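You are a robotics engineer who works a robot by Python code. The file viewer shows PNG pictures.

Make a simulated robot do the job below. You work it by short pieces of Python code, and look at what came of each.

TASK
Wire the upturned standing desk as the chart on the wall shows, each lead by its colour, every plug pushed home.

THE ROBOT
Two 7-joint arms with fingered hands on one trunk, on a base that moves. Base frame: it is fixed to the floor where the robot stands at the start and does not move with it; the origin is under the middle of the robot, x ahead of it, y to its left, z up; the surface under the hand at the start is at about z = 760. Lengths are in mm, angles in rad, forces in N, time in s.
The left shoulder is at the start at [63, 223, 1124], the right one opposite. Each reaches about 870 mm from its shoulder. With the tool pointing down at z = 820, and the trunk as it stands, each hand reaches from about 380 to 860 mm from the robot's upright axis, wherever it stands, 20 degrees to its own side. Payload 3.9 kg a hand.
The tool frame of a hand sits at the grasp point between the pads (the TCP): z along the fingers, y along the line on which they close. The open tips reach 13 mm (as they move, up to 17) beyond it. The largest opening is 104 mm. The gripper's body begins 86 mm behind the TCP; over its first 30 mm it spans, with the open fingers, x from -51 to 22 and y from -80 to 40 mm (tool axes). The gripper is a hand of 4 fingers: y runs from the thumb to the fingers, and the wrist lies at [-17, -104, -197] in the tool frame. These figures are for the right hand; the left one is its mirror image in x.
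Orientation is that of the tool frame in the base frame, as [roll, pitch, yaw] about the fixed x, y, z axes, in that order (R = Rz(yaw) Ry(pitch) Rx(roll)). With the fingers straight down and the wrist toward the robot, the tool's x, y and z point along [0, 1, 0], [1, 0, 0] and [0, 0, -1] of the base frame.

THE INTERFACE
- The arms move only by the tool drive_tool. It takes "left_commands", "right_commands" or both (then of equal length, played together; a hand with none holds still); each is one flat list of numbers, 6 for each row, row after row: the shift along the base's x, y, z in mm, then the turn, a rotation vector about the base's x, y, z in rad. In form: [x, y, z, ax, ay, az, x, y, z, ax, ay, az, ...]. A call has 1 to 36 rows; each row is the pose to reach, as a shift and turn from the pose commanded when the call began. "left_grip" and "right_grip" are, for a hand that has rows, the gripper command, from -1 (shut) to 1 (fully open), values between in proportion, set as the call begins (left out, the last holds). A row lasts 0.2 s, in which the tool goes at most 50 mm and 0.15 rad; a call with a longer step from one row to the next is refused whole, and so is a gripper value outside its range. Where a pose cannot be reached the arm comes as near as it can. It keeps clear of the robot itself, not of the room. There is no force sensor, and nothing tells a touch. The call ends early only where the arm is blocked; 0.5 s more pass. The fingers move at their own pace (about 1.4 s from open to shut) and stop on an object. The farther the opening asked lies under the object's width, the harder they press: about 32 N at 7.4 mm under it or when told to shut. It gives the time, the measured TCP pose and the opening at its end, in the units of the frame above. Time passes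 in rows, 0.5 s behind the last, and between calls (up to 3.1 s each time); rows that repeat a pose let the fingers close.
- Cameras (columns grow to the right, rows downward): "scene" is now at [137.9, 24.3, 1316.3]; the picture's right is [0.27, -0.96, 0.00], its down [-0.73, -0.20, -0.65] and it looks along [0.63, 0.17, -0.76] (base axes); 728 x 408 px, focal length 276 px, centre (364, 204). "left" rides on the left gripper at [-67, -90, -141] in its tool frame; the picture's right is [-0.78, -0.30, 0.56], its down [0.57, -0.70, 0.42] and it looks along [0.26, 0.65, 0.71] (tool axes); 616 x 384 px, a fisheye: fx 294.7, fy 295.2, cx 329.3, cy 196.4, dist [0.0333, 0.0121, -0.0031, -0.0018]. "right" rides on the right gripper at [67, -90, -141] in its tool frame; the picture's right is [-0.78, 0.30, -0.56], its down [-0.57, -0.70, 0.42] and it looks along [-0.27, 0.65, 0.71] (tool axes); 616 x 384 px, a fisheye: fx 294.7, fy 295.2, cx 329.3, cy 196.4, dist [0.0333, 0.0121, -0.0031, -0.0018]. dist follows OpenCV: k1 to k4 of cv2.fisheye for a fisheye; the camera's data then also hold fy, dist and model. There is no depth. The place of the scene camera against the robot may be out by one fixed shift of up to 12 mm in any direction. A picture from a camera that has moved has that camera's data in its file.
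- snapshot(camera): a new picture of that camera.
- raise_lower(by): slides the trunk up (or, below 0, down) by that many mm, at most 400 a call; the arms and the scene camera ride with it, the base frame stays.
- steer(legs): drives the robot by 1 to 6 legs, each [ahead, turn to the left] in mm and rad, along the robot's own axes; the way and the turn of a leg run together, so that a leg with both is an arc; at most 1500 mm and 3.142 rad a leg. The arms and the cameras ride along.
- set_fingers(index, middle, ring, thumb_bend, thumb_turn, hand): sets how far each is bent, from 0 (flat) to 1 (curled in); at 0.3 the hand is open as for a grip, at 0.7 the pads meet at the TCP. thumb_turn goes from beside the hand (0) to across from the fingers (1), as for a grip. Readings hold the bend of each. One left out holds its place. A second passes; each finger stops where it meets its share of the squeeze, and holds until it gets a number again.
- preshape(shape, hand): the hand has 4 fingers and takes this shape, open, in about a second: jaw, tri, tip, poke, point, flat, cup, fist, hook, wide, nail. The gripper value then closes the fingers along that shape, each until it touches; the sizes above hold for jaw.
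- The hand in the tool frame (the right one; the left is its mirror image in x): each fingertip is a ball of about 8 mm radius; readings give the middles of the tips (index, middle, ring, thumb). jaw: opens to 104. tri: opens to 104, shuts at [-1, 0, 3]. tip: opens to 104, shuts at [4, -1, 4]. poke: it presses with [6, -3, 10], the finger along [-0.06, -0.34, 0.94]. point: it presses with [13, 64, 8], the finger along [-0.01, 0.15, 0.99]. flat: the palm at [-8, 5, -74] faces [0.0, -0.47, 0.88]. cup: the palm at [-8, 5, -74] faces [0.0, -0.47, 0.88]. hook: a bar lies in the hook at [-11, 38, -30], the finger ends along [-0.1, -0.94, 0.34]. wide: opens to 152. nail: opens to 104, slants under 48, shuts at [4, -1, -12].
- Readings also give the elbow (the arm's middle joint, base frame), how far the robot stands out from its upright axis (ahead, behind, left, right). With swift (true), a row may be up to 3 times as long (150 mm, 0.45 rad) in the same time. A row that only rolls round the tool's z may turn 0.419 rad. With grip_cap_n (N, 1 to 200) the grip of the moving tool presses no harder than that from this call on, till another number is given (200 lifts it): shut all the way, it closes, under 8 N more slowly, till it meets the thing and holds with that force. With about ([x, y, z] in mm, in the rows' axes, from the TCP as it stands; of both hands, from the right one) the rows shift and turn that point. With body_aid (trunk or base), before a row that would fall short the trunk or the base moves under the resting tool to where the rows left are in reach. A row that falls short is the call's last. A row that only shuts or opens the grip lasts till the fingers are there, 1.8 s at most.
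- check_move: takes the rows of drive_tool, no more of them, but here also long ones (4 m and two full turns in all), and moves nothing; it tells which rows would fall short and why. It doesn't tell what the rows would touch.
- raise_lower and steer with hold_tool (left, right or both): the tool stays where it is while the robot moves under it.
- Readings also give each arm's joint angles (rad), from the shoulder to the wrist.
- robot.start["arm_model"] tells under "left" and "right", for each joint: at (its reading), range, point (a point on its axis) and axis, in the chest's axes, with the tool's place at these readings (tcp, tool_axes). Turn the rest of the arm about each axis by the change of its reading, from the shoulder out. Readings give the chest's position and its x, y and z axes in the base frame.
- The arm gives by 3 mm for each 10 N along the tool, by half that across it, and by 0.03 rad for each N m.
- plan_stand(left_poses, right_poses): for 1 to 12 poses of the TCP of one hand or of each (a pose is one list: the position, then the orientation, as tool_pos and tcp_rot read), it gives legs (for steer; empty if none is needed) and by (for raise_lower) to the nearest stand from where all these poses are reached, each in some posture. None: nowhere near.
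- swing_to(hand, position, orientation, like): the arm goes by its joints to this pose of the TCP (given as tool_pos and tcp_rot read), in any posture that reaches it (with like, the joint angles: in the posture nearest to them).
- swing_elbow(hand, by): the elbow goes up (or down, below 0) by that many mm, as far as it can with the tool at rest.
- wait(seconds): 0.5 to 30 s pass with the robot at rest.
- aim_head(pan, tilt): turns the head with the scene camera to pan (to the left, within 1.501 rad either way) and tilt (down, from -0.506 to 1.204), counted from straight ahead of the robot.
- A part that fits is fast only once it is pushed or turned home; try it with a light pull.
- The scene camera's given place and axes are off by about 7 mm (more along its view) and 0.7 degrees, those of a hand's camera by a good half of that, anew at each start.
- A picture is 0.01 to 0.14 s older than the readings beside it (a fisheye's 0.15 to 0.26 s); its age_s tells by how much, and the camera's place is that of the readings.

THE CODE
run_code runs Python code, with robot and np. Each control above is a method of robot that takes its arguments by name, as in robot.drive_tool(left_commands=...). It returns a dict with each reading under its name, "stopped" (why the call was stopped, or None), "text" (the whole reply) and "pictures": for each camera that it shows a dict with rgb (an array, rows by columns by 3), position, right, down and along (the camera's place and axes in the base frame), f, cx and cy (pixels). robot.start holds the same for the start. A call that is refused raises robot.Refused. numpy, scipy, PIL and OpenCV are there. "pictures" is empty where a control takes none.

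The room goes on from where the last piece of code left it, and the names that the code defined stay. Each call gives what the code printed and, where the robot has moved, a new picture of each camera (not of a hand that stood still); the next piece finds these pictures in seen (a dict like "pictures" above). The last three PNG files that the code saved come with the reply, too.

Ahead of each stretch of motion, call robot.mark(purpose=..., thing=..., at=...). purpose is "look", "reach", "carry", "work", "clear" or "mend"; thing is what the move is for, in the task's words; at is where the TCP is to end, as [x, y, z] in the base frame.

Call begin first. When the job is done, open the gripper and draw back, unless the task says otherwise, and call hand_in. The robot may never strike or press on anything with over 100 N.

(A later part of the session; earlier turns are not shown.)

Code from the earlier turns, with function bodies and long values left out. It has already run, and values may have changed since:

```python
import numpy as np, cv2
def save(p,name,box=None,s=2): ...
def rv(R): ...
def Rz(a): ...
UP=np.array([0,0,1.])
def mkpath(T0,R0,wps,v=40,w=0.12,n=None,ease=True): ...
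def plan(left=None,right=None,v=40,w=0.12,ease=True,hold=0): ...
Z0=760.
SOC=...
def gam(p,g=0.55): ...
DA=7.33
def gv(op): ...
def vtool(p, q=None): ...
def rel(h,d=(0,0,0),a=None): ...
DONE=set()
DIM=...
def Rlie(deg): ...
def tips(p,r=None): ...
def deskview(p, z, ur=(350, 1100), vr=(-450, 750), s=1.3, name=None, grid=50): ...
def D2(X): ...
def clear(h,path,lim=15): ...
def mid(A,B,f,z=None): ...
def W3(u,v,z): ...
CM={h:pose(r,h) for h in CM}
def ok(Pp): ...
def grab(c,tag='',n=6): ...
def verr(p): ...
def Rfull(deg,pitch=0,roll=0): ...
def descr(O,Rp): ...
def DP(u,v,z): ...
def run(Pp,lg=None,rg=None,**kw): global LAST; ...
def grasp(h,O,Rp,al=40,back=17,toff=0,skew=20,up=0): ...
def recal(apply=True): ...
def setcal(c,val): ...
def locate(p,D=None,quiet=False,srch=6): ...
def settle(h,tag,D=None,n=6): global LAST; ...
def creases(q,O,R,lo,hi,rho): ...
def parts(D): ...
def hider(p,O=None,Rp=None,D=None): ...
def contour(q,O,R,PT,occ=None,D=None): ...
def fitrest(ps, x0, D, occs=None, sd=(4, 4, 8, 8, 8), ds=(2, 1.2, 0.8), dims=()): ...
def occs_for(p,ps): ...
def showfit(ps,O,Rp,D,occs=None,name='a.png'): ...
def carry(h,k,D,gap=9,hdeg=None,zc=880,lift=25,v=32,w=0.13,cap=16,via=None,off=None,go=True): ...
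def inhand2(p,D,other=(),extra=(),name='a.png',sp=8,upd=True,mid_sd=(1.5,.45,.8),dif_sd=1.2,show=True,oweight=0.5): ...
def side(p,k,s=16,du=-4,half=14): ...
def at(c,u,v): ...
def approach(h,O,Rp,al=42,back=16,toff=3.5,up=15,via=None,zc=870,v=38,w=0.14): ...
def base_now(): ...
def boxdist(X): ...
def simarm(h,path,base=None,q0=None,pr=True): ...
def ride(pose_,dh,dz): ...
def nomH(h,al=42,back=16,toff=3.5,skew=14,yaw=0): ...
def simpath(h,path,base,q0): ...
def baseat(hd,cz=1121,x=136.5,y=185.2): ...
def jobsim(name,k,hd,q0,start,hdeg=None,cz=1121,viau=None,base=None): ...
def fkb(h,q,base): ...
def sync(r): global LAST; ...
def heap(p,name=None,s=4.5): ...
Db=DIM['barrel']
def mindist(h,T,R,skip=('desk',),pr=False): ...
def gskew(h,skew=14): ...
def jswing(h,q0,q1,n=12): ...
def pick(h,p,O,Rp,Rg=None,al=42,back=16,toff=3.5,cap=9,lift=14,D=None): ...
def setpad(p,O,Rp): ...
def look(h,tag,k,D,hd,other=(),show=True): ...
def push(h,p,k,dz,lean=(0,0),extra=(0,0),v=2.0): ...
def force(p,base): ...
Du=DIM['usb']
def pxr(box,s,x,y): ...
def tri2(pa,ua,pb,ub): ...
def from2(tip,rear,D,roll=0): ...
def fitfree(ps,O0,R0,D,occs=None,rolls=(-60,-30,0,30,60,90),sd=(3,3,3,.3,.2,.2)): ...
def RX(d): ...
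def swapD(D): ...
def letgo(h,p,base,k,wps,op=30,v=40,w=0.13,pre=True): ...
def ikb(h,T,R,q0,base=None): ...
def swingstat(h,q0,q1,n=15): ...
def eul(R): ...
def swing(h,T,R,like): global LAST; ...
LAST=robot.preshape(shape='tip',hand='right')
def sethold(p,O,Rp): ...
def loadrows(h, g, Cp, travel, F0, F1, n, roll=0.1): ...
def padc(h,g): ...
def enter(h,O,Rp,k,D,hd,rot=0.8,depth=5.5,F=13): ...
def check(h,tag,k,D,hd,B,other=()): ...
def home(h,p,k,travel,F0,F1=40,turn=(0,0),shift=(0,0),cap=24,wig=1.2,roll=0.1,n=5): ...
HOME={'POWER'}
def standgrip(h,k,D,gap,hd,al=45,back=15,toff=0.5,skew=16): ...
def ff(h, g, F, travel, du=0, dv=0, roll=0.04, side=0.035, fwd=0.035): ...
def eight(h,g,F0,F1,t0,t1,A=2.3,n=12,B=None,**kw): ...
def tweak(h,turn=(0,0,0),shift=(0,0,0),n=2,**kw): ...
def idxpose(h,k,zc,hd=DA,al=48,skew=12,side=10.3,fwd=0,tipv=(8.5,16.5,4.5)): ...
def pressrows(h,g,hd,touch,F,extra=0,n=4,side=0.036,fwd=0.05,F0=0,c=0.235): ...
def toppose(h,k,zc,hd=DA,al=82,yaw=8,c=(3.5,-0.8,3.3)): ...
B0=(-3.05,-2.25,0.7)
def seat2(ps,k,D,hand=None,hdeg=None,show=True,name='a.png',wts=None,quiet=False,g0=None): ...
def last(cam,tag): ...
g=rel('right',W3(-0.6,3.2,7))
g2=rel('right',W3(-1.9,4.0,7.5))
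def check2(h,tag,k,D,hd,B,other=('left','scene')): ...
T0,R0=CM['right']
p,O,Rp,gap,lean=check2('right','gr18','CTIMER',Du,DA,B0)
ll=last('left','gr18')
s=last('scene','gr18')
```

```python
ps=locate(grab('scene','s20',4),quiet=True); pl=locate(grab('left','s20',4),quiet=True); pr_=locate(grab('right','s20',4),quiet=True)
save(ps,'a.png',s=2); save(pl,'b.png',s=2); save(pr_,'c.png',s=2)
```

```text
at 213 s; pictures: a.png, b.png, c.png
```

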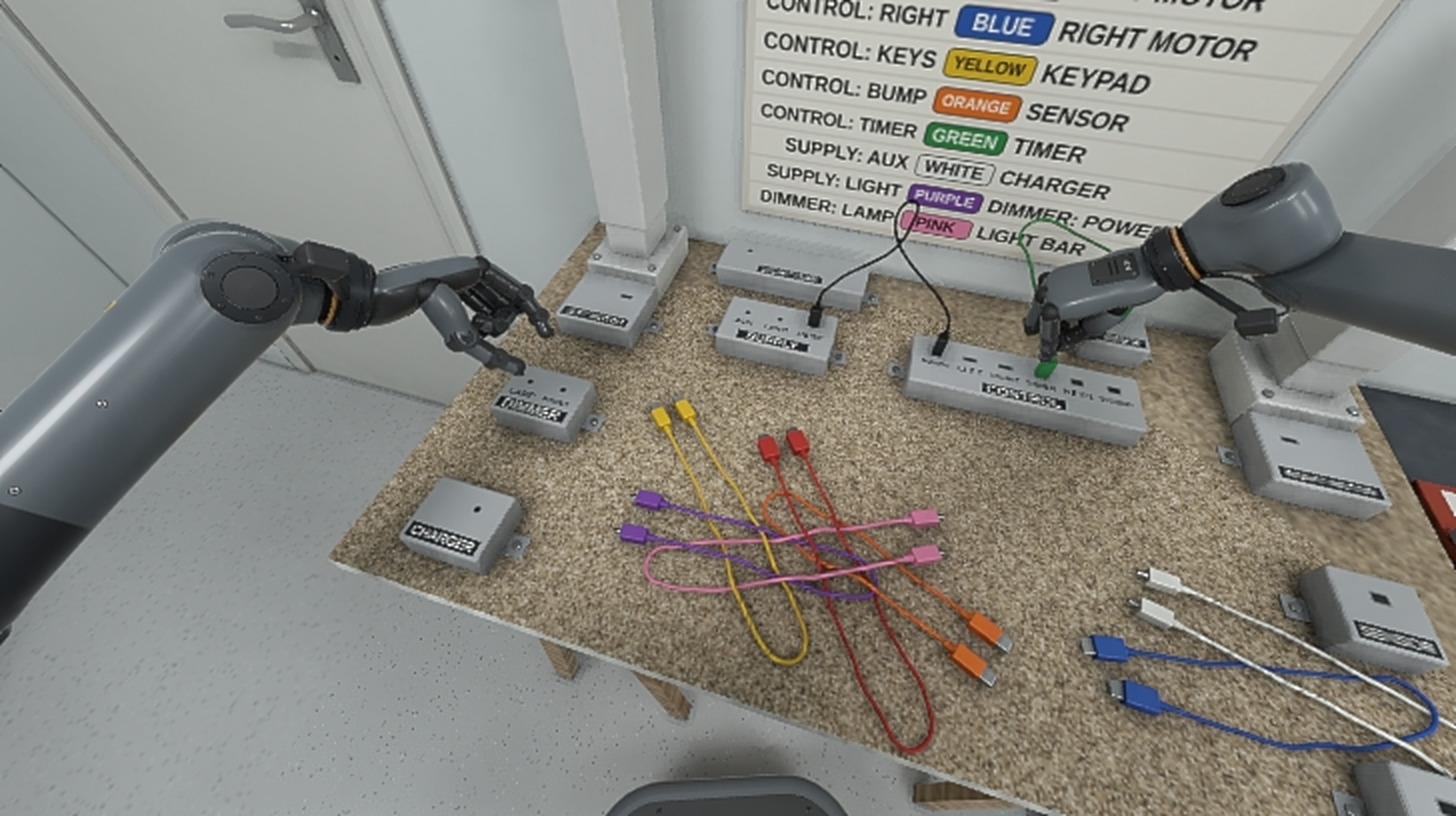

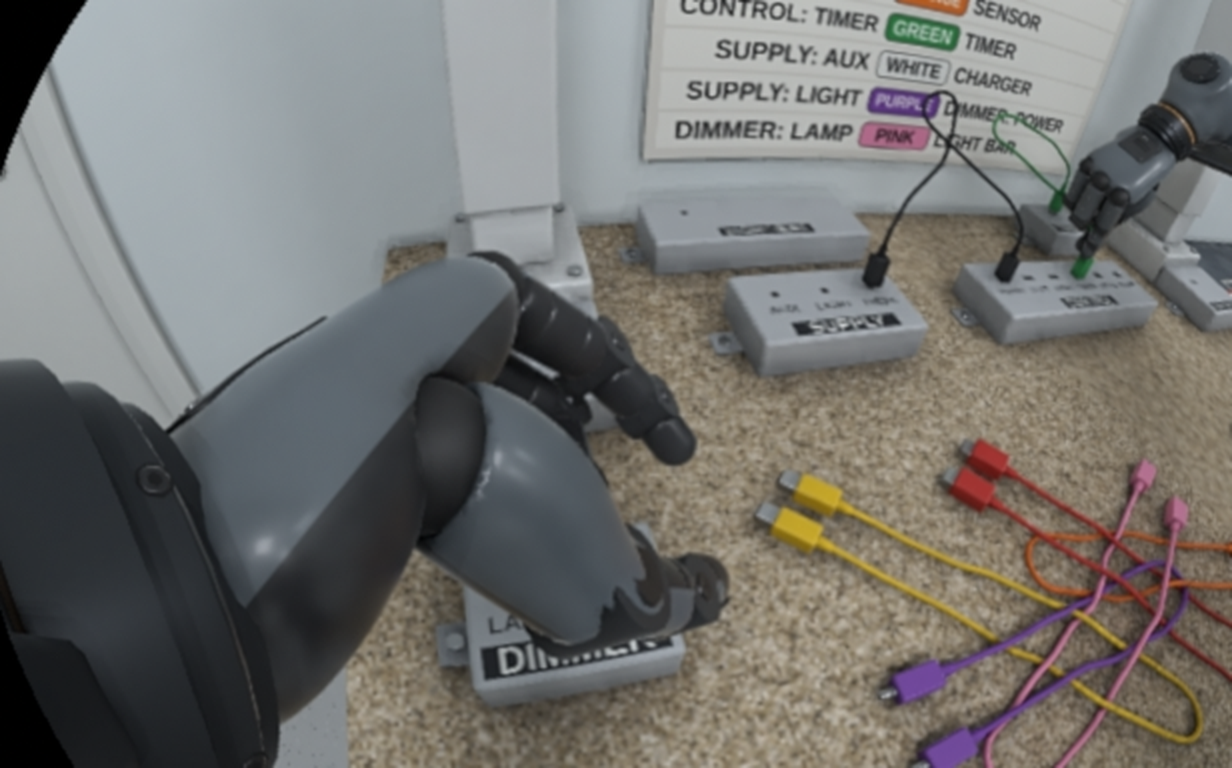

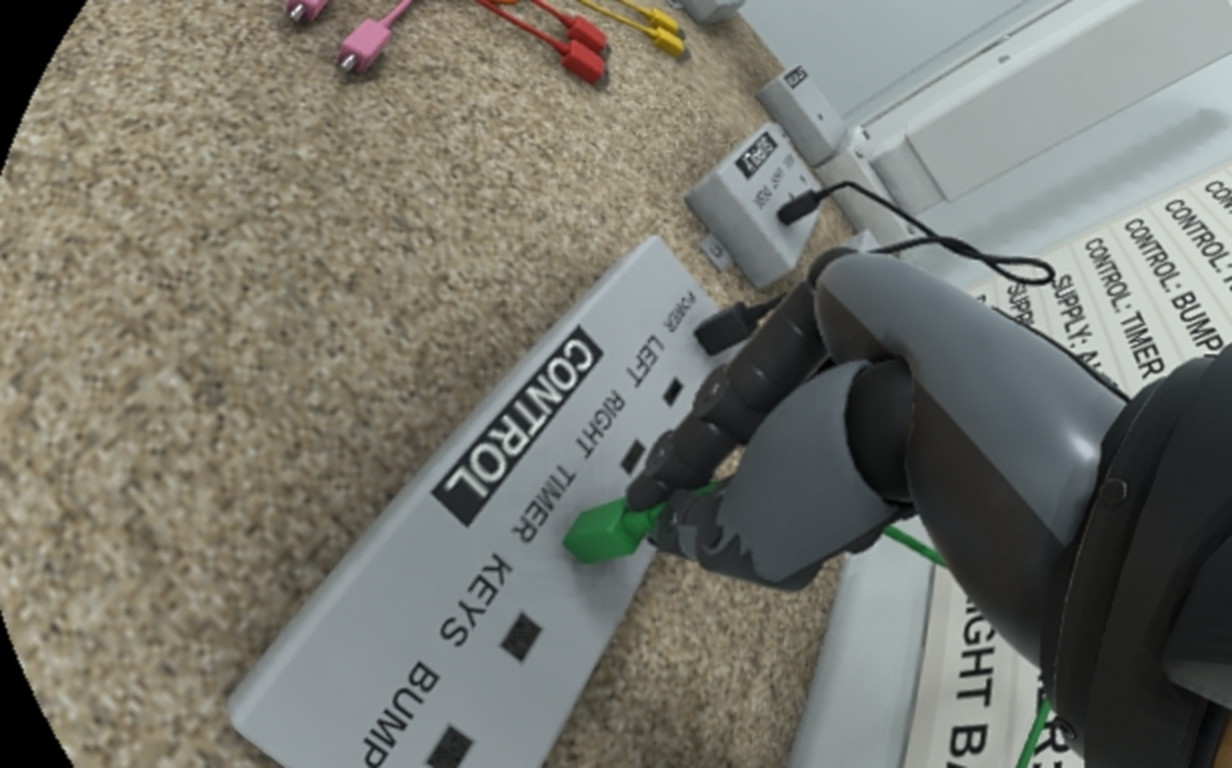

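```python
p=last('right','gr18')
print(D2(CM['right'][0]),[D2(t) for t in tips(p,p['r'])])
tp=toppose('right','DESK',3.5+27.2+6+5); tp=(tp[0]-W3(*B0),tp[1])
R=tp[1]
w1=(DP(772,-5,862),R); w2=(DP(762,120,866),R); w3=(tp[0]+W3(-55,-15,14),R); w4=(tp[0]+W3(-18,0,4),R)
cm0=CM['right']
Pp=plan(right=[w1,w2,w3,w4,tp],v=40,w=0.13); clear('right',Pp['right'],12); simarm('right',Pp['right']); print(ok(Pp),len(Pp['right']),D2(tp[0]))
print(np.degrees(rv(R@CM['right'][1].T)))
```

```text
[841.28  -8.57 825.23] [array([833.99, -13.96, 832.26]), array([841.94, -10.49, 891.4 ]), array([858.54,  -8.83, 901.42]), array([844.59, -14.91, 833.2 ])]
clear right []
right fail [] margin 0.91 worst (103, 'fore', 'wall', 11) end q [ 1.32  0.9  -1.57  1.   -0.73  0.87  1.73] elbow [ 601.   16. 1113.]
True 12 [843.49 269.92 843.13]
[-0.  0.  0.]
at 213 s; pictures: scene
```

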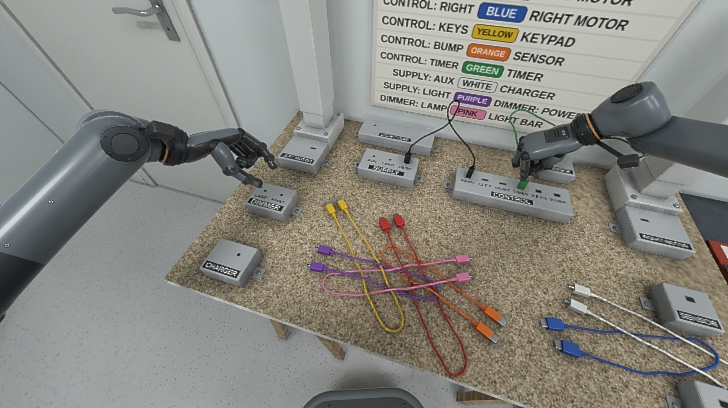

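```python
HOME.add('CTIMER')
h='right'
T,R_=vtool(p); d=T-p['cm'][0]-W3(*B0); g=rel(h,d*1.15)
robot.mark(purpose='clear',thing='let go of the green plug in CONTROL TIMER',at=[float(x) for x in w1[0]])
run(plan(right=[g],v=5,ease=False))
b=(g[0]+W3(-12,0,7),g[1])
run({h:[g,(g[0]+UP*1,g[1])]+mkpath(g[0]+UP*1,g[1],[b,w1],28,0.13,ease=False)},rg=gv(22)); DONE.add('CTIMER')
robot.mark(purpose='reach',thing='black plug in SUPPLY DESK, to press it home',at=[float(x) for x in tp[0]])
Pp=plan(right=[w2,w3,w4,tp],v=38,w=0.13,hold=1); assert ok(Pp); run(Pp,rg=gv(20))
DONE.discard('DESK')
p,O,Rp,gap,lean=check2('right','dk0','DESK',Db,DA,B0)
print([D2(t)-D2(SOC['DESK']) for t in tips(p,p['r'])[::3]])
```

```text
right pos [835.5 102.1 832.2] err [ 0.14  0.24 -1.51] rot err mrad [ 1.  3. -3.] open 0.1 idx [ 5.3 -5.1  0.3] thumb [-4.3 -7.5  1. ] elbow [550.4, -133.2, 1135.8] q [1.079, 1.419, -1.545, 1.147, -0.515, 1.054, 1.257] chest z 1118.2
right pos [765.8  96.3 861.6] err [-0.53  2.76 -0.4 ] rot err mrad [-1.  0. -3.] open 22.7 idx [ 7.6 19.3  3.8] thumb [ -0.7 -19.6   2.8] elbow [506.2, -176.8, 1174.8] q [1.054, 1.679, -1.511, 1.536, -0.562, 0.944, 1.344] chest z 1118.4
right pos [801.9 375.1 843.9] err [-0.26 -0.23  0.77] rot err mrad [ 1.  4. -2.] open 20.6 idx [ 7.8 17.9  4. ] thumb [ -0.7 -19.6   2.8] elbow [604.1, 13.4, 1113.9] q [1.325, 0.902, -1.576, 1.002, -0.728, 0.871, 1.733] chest z 1118.5
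locate right 209 med px 0.1 {'LIGHT': [-0.1, -0.3], 'LMOT': [-0.1, -0.3]} dev [-0.7 -2.9 -0.7 -0.6  2.8  0.5] sd [0.12 0.08 0.09]
vis-cmd (u,v,z) [-3.2  -2.27  1.88] rot mrad [-0.8  5.8 -1.9]
give [-0.15 -0.02  1.18] force on hand (u,v,z) [-0. -0.  4.]
DESK dk0 GAP 3.71 offset [-0.   -0.02] lean [ 1.86  2.08 -3.62] score 59
[array([-6.87, 17.94, 41.63]), array([  6.46, -18.07,  43.95])]
at 219 s; pictures: scene, right, a.png
```

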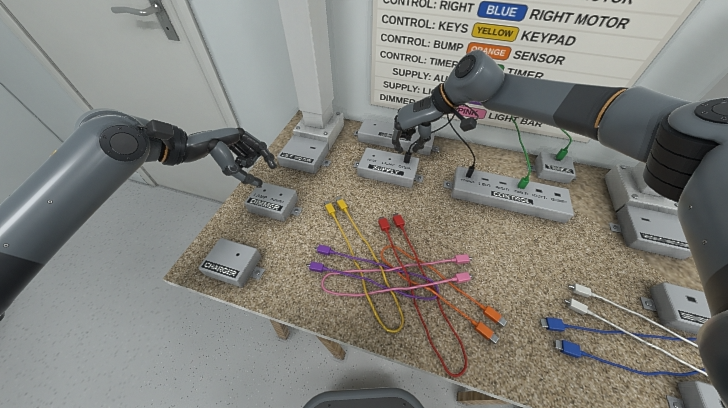

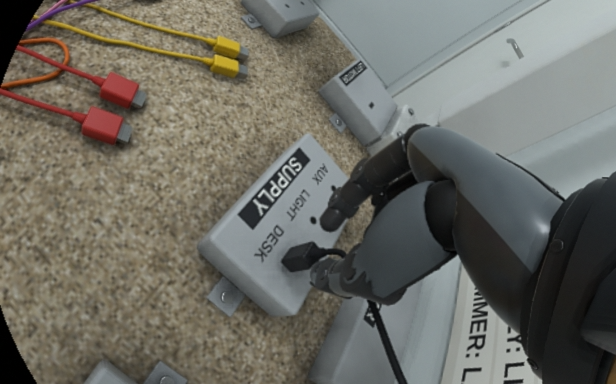

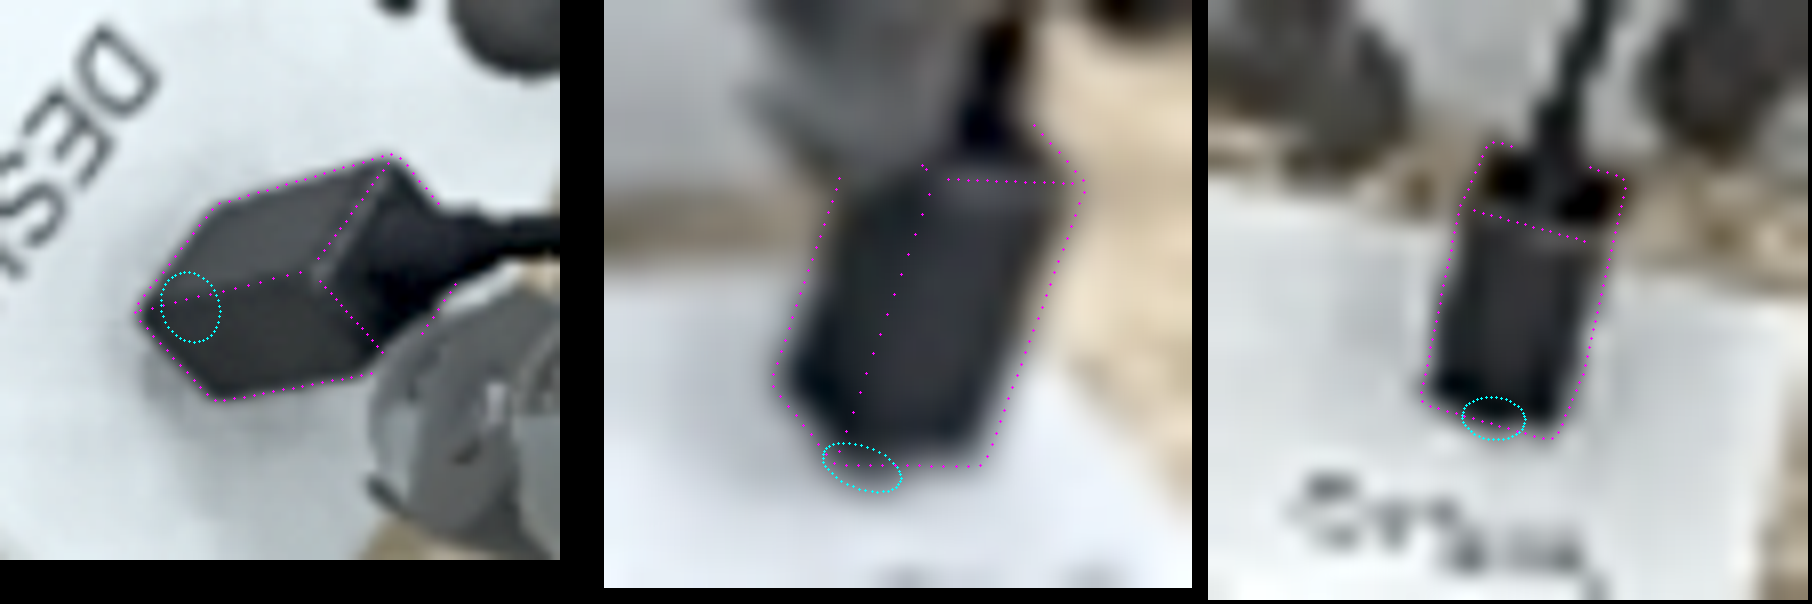

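```python
def topoff(lean,gap,D): 
    hgt=gap+D['L']+3+(D['l']-gap)/2; return np.array([np.radians(lean[1])*hgt,-np.radians(lean[0])*hgt,0])
B1=tuple(D2(verr(p)))
o=topoff(lean,gap,Db); print(o)
t=tips(p,p['r']); c=D2((t[0]+t[3])/2)-D2(SOC['DESK']); print(c)
T,R=CM['right']; Cp=padc('right',CM['right']); dR=Rz(np.radians(-10))
g=(Cp+dR@(T-Cp)+W3(o[0]-c[0],o[1]-c[1],-1.0),dR@R)
robot.mark(purpose='work',thing='stand the black plug upright in SUPPLY DESK and press it home',at=[float(x) for x in g[0]-UP*14])
run({'right':mkpath(T,R,[g],5,0.09,ease=False)+[g]},rg=-1,grip_cap_n=12)
run({'right':[g]},rg=-1,grip_cap_n=12)
p,O,Rp,gap,lean=check2('right','dk1','DESK',Db,DA,B1)
print([D2(t)-D2(SOC['DESK']) for t in tips(p,p['r'])[::3]])
```

```text
vis-cmd (u,v,z) [-3.2  -2.27  1.88] rot mrad [-0.8  5.8 -1.9]
[ 1.34 -1.2   0.  ]
[-0.2  -0.07 42.79]
right pos [804.7 374.4 842.8] err [0.5  0.55 0.67] rot err mrad [0. 4. 5.] open 0.0 idx [6.7 7.3 4.9] thumb [ -0.1 -11.5   3.5] elbow [602.4, 3.4, 1125.7] q [1.351, 0.948, -1.623, 1.093, -0.782, 0.737, 1.941] chest z 1118.5
right pos [804.6 374.8 842.6] err [0.4  0.95 0.47] rot err mrad [0. 4. 5.] open 0.0 idx [6.3 3.4 3.7] thumb [-3.2 -6.   3.3] elbow [603.1, 5.1, 1122.8] q [1.351, 0.948, -1.621, 1.093, -0.782, 0.737, 1.939] chest z 1118.5
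locate right 208 med px 0.11 {'AUX': [-0.1, -0.2], 'LIGHT': [-0.1, -0.2], 'LMOT': [-0.1, -0.3]} dev [-1.2 -2.2 -1.5  0.2  0.4  1.1] sd [0.11 0.08 0.09]
vis-cmd (u,v,z) [-2.75 -1.06  1.32] rot mrad [-0.5  5.1  3.2]
give [ 0.45  1.21 -0.56] force on hand (u,v,z) [ 3.  8. -2.]
DESK dk1 GAP 3.58 offset [-0.   -0.01] lean [ 4.39  1.4  -2.86] score 60
[array([-0.63,  4.26, 40.56]), array([ 8.43, -5.43, 42.24])]
at 221 s; pictures: scene, right, a.png
```

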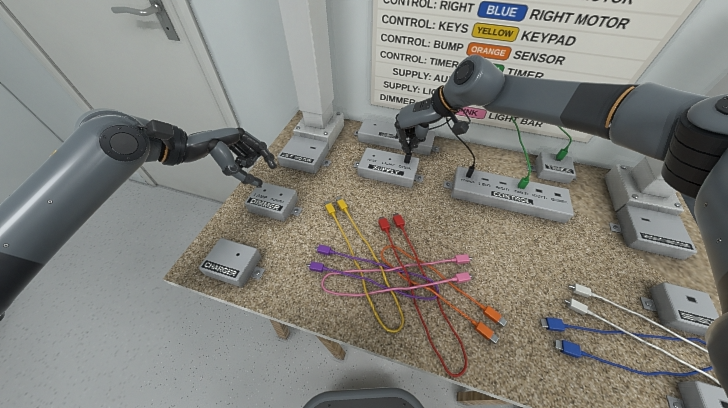

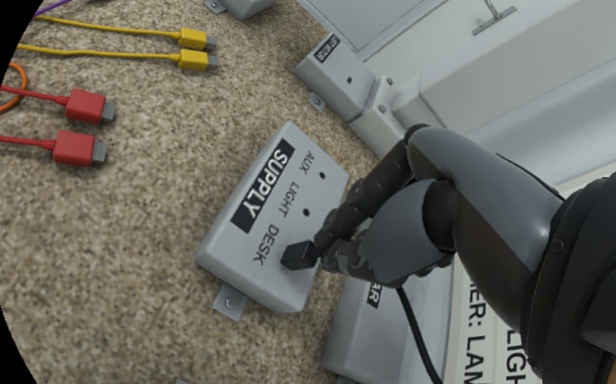

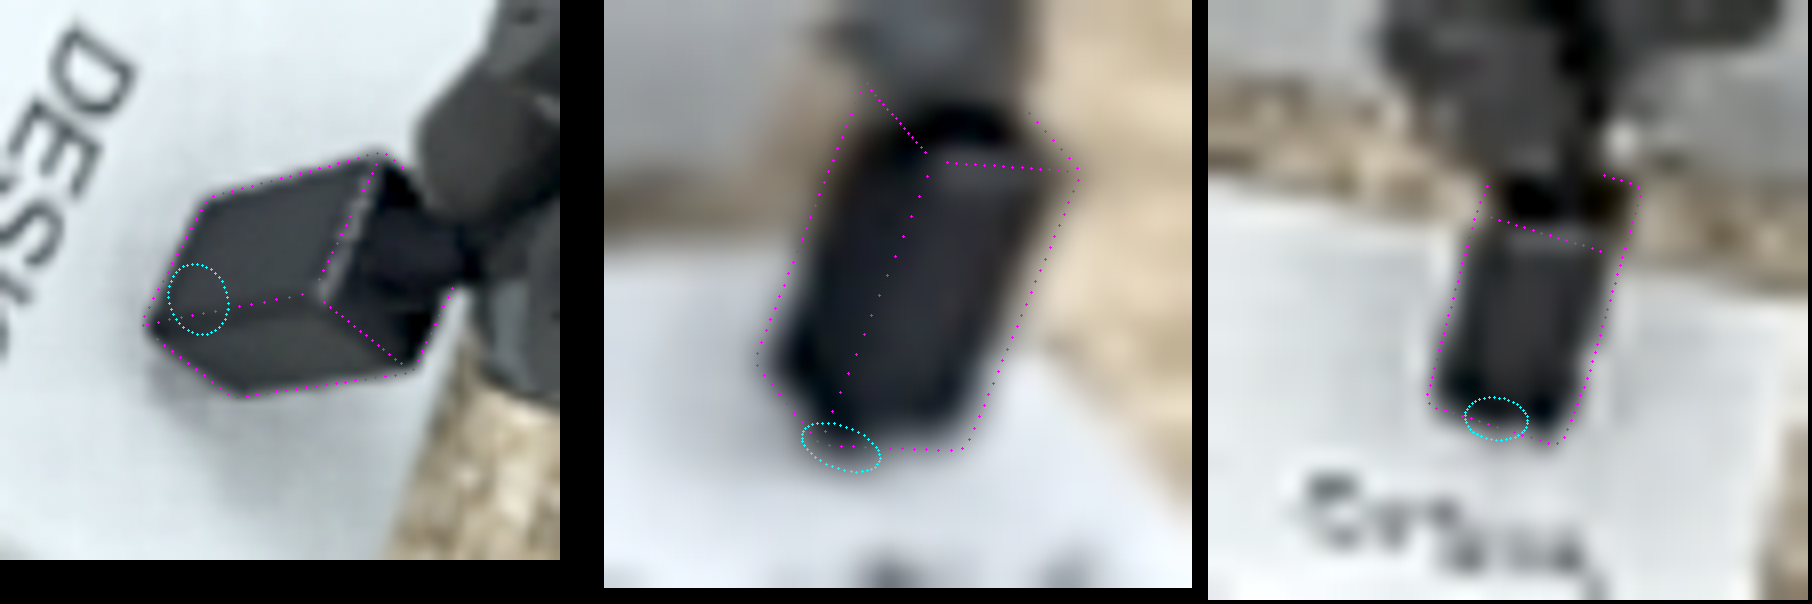

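```python
g=rel('right',W3(-3.0,4.2,-1.0)); g2=(g[0]+W3(0,0.3,-3.0),g[1])
run({'right':[rel('right',W3(-1.5,2.4,0)),g,g2,g2]})
p,O,Rp,gap,lean=check2('right','dk2','DESK',Db,DA,B1)
print([D2(t)-D2(SOC['DESK']) for t in tips(p,p['r'])[::3]])
```

```text
right pos [801.2 379.8 841. ] err [0.55 1.87 2.87] rot err mrad [2. 1. 2.] open 0.0 idx [ 7.5 -1.6  2.2] thumb [-4.  -3.8  2.3] elbow [599.9, 7.7, 1122.2] q [1.353, 0.941, -1.627, 1.1, -0.787, 0.723, 1.951] chest z 1118.5
locate right 208 med px 0.12 {'AUX': [-0.2, -0.2], 'LIGHT': [-0.1, -0.2], 'LMOT': [-0.1, -0.2]} dev [-0.2 -2.8  0.3 -0.6  0.2 -0.9] sd [0.11 0.08 0.09]
vis-cmd (u,v,z) [-2.54 -1.35  3.83] rot mrad [0.3 4.2 2.1]
give [0.66 0.92 1.96] force on hand (u,v,z) [5. 6. 7.]
DESK dk2 GAP 3.31 offset [-0.09 -0.05] lean [ 1.8  -0.79 -2.69] score 59
[array([-4.97,  3.52, 40.4 ]), array([ 6.36,  0.95, 41.85])]
at 222 s; pictures: scene, right, a.png
```

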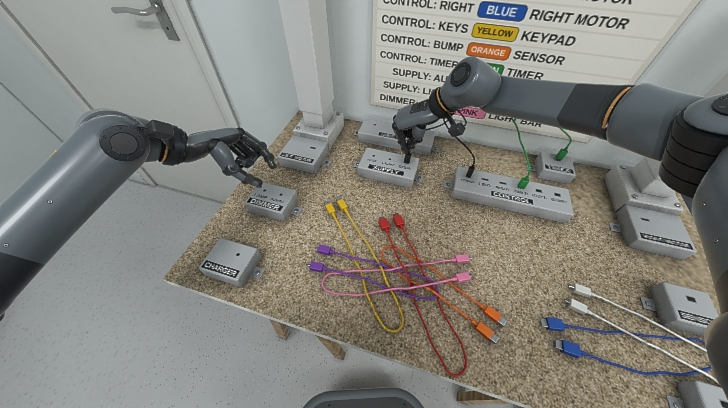

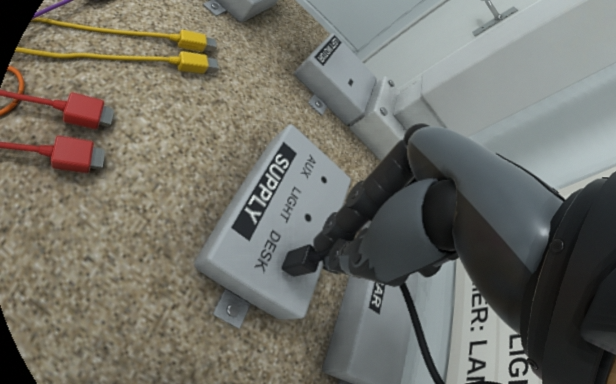

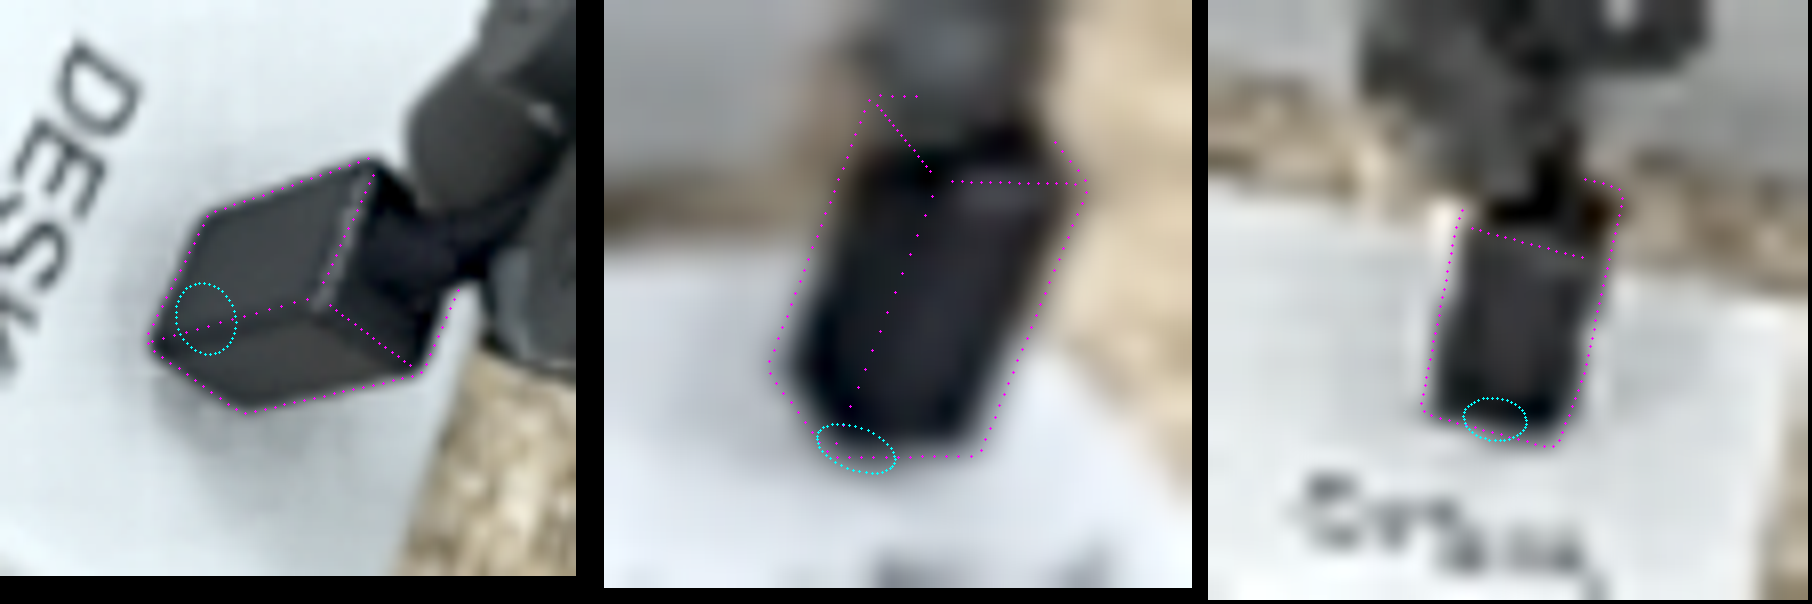

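```python
rows=[rel('right',W3(0.5,1.6,0))]+[rel('right',W3(0.6,1.6+0.4*z,-z)) for z in (2.5,5,7.5,9.5,9.5)]
run({'right':rows})
p,O,Rp,gap,lean=check2('right','dk3','DESK',Db,DA,B1)
print([D2(t)-D2(SOC['DESK']) for t in tips(p,p['r'])[::3]])
```

```text
right pos [800.  385.7 834.4] err [-0.56  2.33  5.77] rot err mrad [3. 1. 2.] open 0.0 idx [ 6.1 -1.6  2.3] thumb [-3.6 -2.4  2.6] elbow [602.3, 13.5, 1119.1] q [1.344, 0.916, -1.625, 1.075, -0.784, 0.717, 1.944] chest z 1118.0
locate right 198 med px 0.12 {'AUX': [-0.1, -0.2], 'LIGHT': [-0.1, -0.2], 'LMOT': [-0.1, -0.2]} dev [-0.2 -3.4 -0.1 -0.3  1.6  0.6] sd [0.11 0.08 0.09]
vis-cmd (u,v,z) [-3.76 -0.45  7.98] rot mrad [2.7 3.2 2.4]
give [-0.56  1.82  6.1 ] force on hand (u,v,z) [-1. 12. 20.]
DESK dk3 GAP 2.54 offset [-0.06 -0.02] lean [-2.86 -3.33 -2.11] score 60
[array([-4.19,  9.79, 35.12]), array([ 5.43,  8.67, 36.14])]
at 223 s; pictures: scene, right, a.png
```

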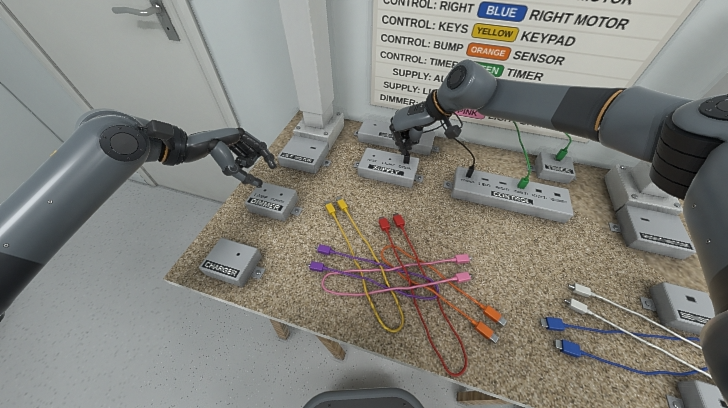

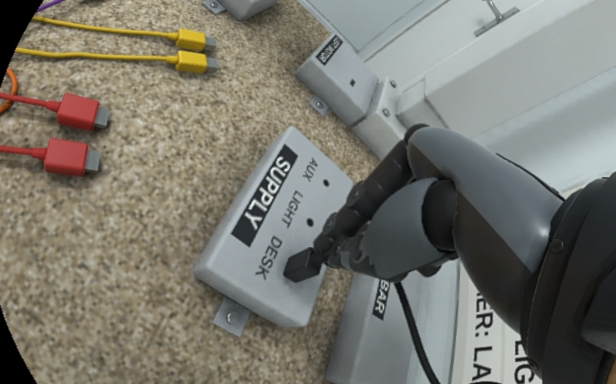

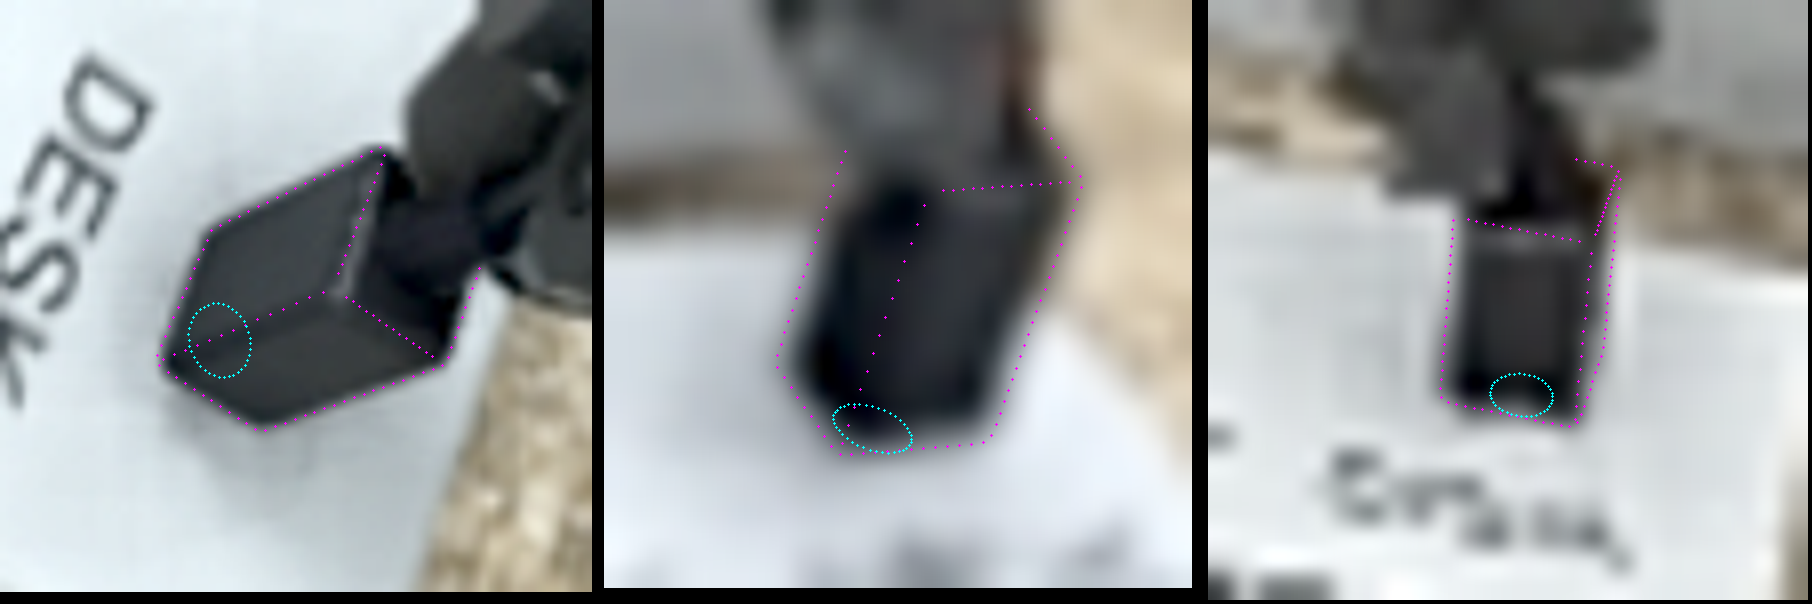

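```python
o=topoff(lean,gap,Db); print(o)
rows=[rel('right',W3(-o[0]*f*1.1,-o[1]*f*1.3,z)) for f,z in ((0.5,1.0),(1,1.0),(1,-1),(1,-3),(1,-3))]
run({'right':rows})
p,O,Rp,gap,lean=check2('right','dk4','DESK',Db,DA,B1)
print([D2(t)-D2(SOC['DESK']) for t in tips(p,p['r'])[::3]])
```

```text
[-2.11  1.81  0.  ]
right pos [802.9 384.3 833.2] err [-0.27  2.97  7.57] rot err mrad [3. 1. 2.] open 0.0 idx [ 6.1 -1.6  2.3] thumb [-3.6 -2.4  2.6] elbow [604.7, 13.8, 1116.9] q [1.337, 0.909, -1.621, 1.059, -0.778, 0.721, 1.932] chest z 1118.0
locate right 195 med px 0.12 {'AUX': [-0.1, -0.2], 'LIGHT': [-0.1, -0.3], 'LMOT': [-0.1, -0.2]} dev [-1.  -3.5 -0.4 -1.8  1.3  1.4] sd [0.11 0.08 0.09]
vis-cmd (u,v,z) [-3.33 -0.01  8.49] rot mrad [2.5 4.  2.3]
give [-0.13  2.26  6.61] force on hand (u,v,z) [ 2. 15. 22.]
DESK dk4 GAP 0.30 offset [-0.07 -0.02] lean [-0.97  1.12 -2.86] score 61
[array([-1.44,  7.87, 32.64]), array([ 8.18,  6.76, 33.65])]
at 224 s; pictures: scene, a.png
```

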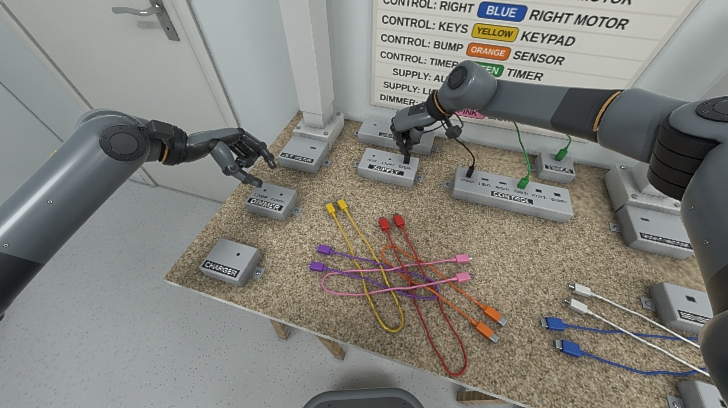

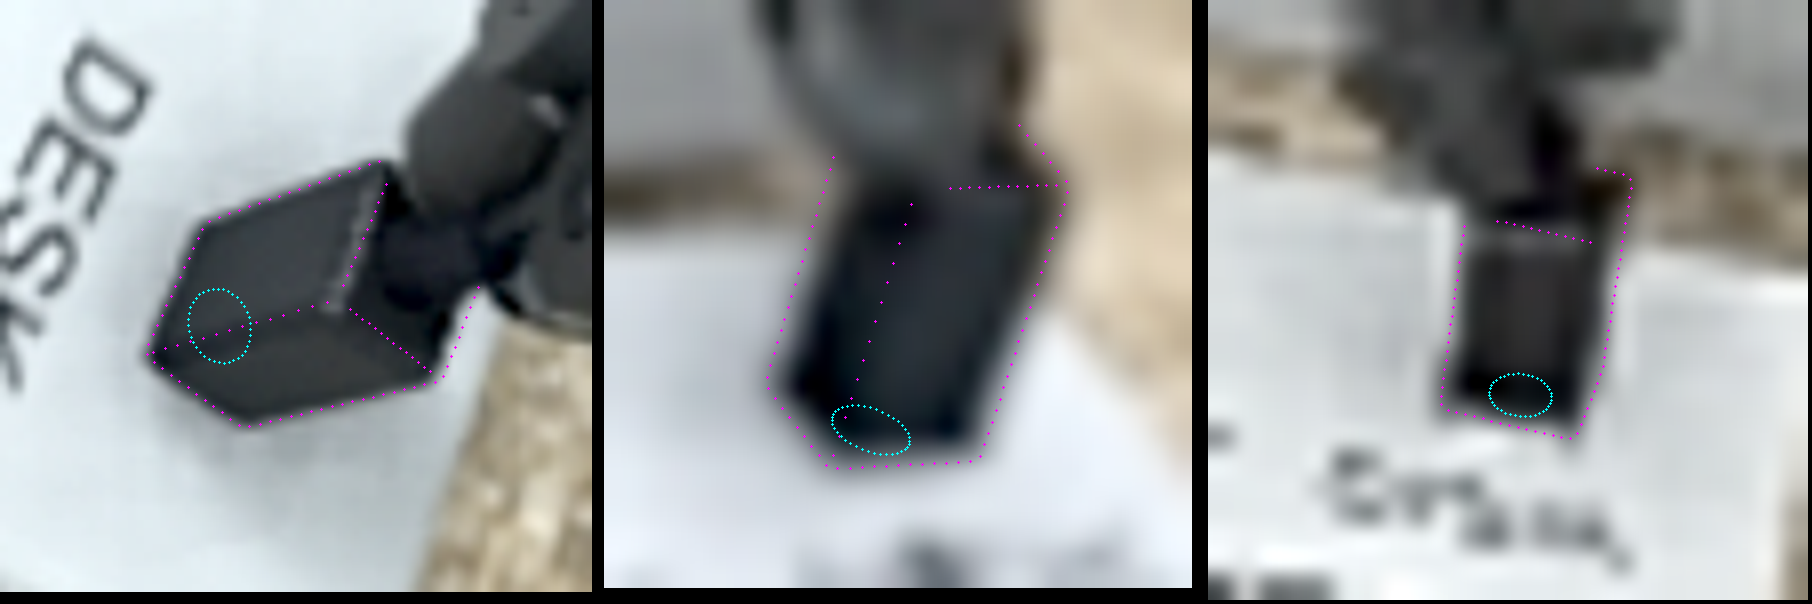

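```python
HOME.add('DESK')
pDK=p
pl=locate(grab('left','h21',10),quiet=True); ps=locate(grab('scene','h21',10),quiet=True)
deskview(pl,Z0+3,(370,740),(0,460),3.2,'a.png',50); deskview(ps,Z0+3,(370,740),(0,460),3.2,'b.png',50)
```

```text
at 224 s; pictures: a.png, b.png
```

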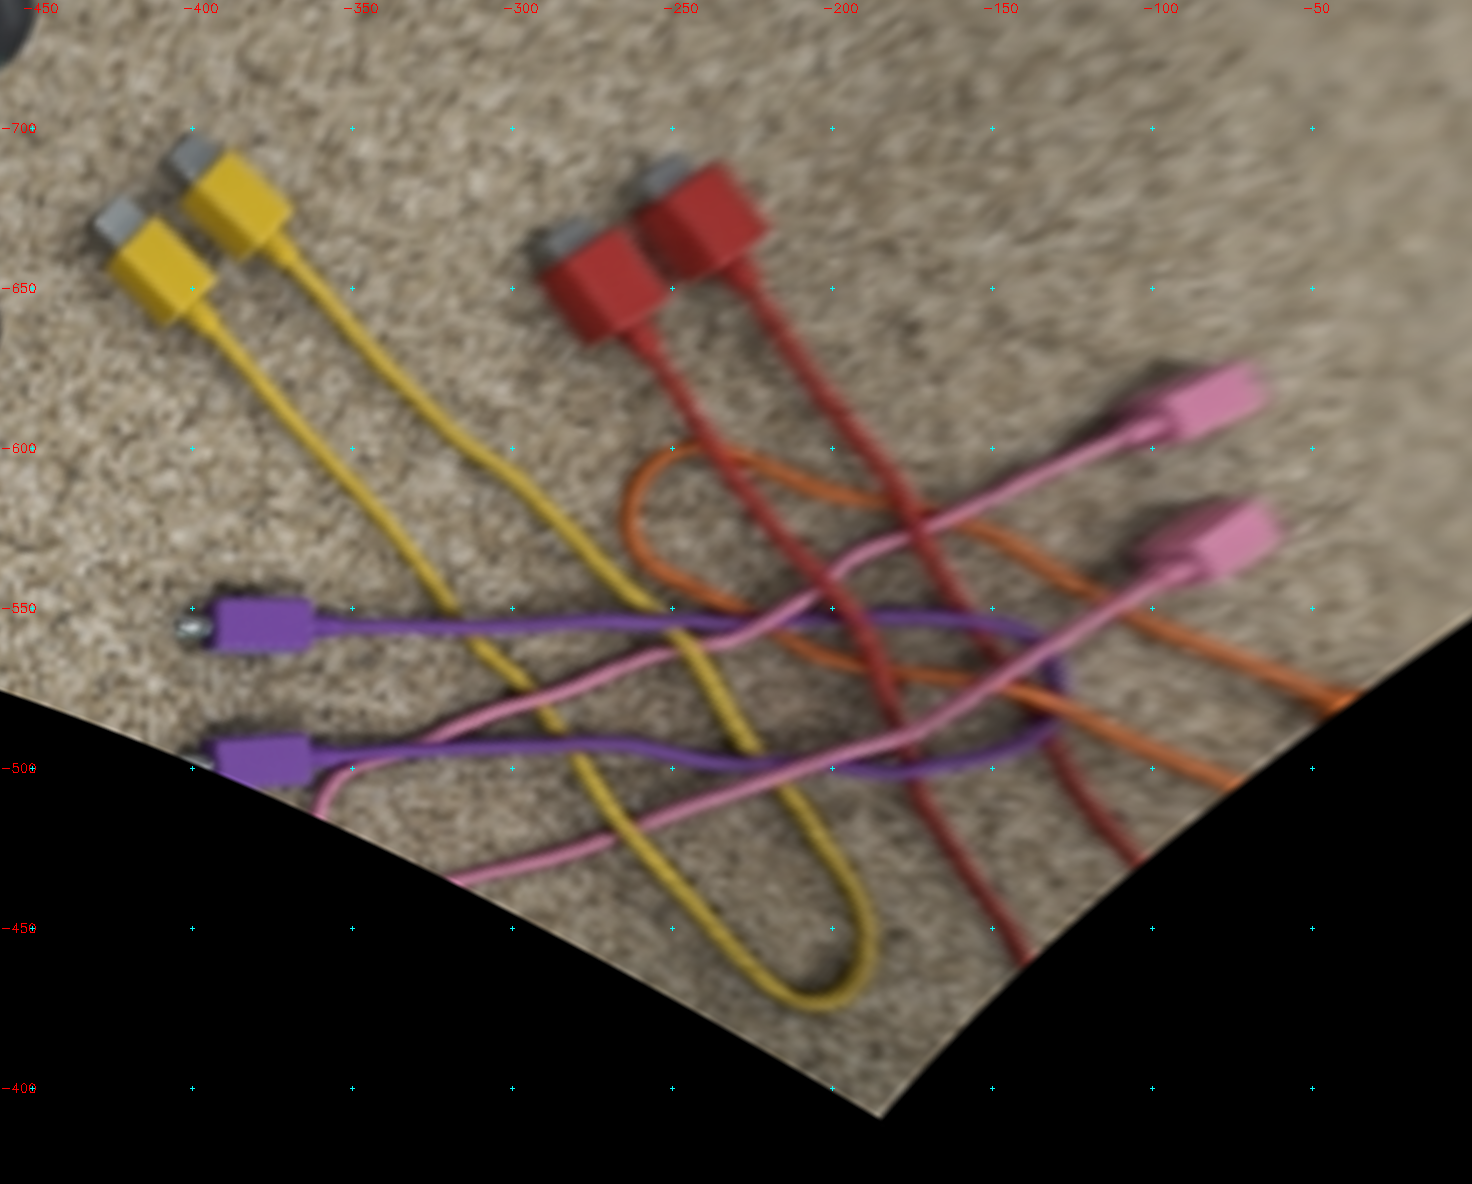

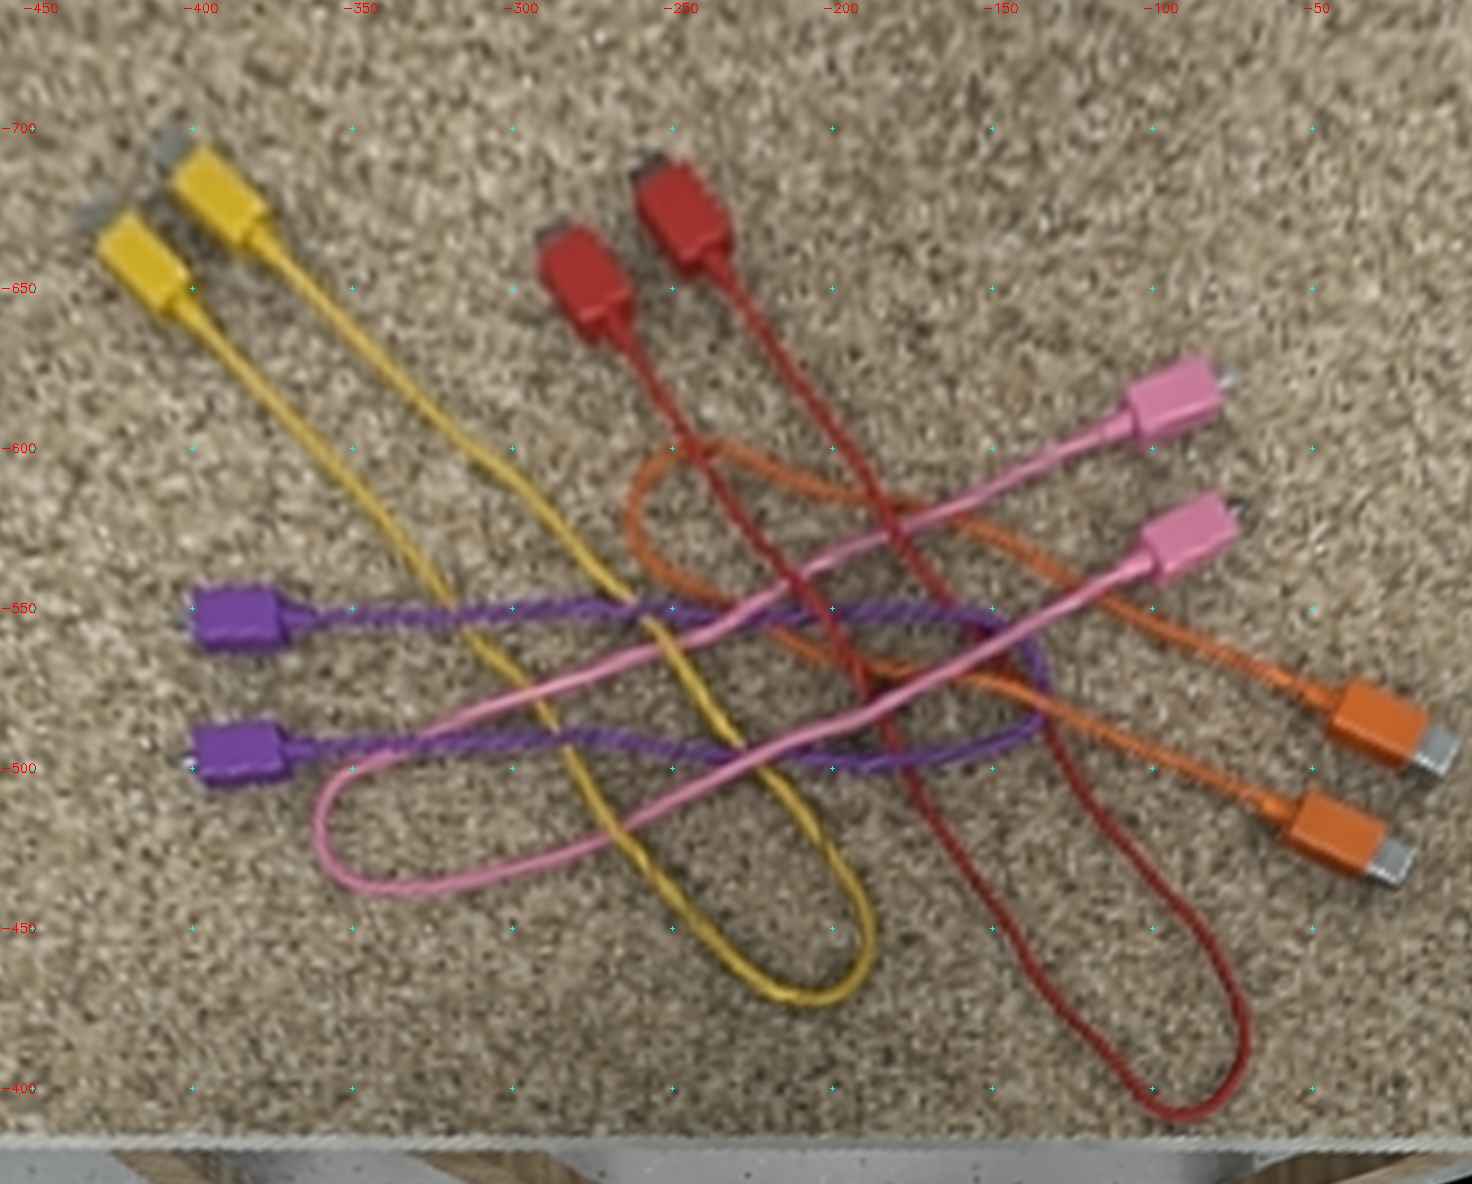

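```python
Df=DIM['flat']; pr_=last('right','dk4')
RRo,RRr=fitrest([pr_,pl,ps],(641.5,338,42,0,0),Df); RLo,RLr=fitrest([pr_,pl,ps],(618.1,365.6,41.3,0,0),Df)
showfit([pr_,pl,ps],RRo,RRr,Df)
print((RLo-RRo)@RRr)
gp=grasp('right',RRo,RRr,42,16,3.5,14,15); print(gp[0],np.degrees(rv(gp[1]@CM['right'][1].T)))
for hdg in (DA,):
    jobsim('reR','LEFT',27.6,LAST['right_joint angles'],CM['right'],hdg,base=base_now())
```

```text
O [641.09 338.52 768.71] desk [679.04 253.96 768.71] dir 41.1 pitch(nose down) 0.0 roll -2.6
score 59.0 {}
O [617.64 365.67 768.33] desk [659.25 283.88 768.33] dir 40.9 pitch(nose down) 5.4 roll -1.0
score 59.8 {}
[ 0.15 35.86  1.22]
[624.81 324.64 787.2 ] [  63.31   27.36 -144.88]
reR LEFT hd 27.6 hdeg 7.33 | pick [12, 13] 0.10 47 [ 0.4  0.5 -1.1  2.  -0.2 -1.9  2.9] | carry [0, 1] 15 0.10 43 [ 0.   1.2 -0.4  1.7 -1.3  0.2  1.6]
at 224 s; pictures: a.png
```

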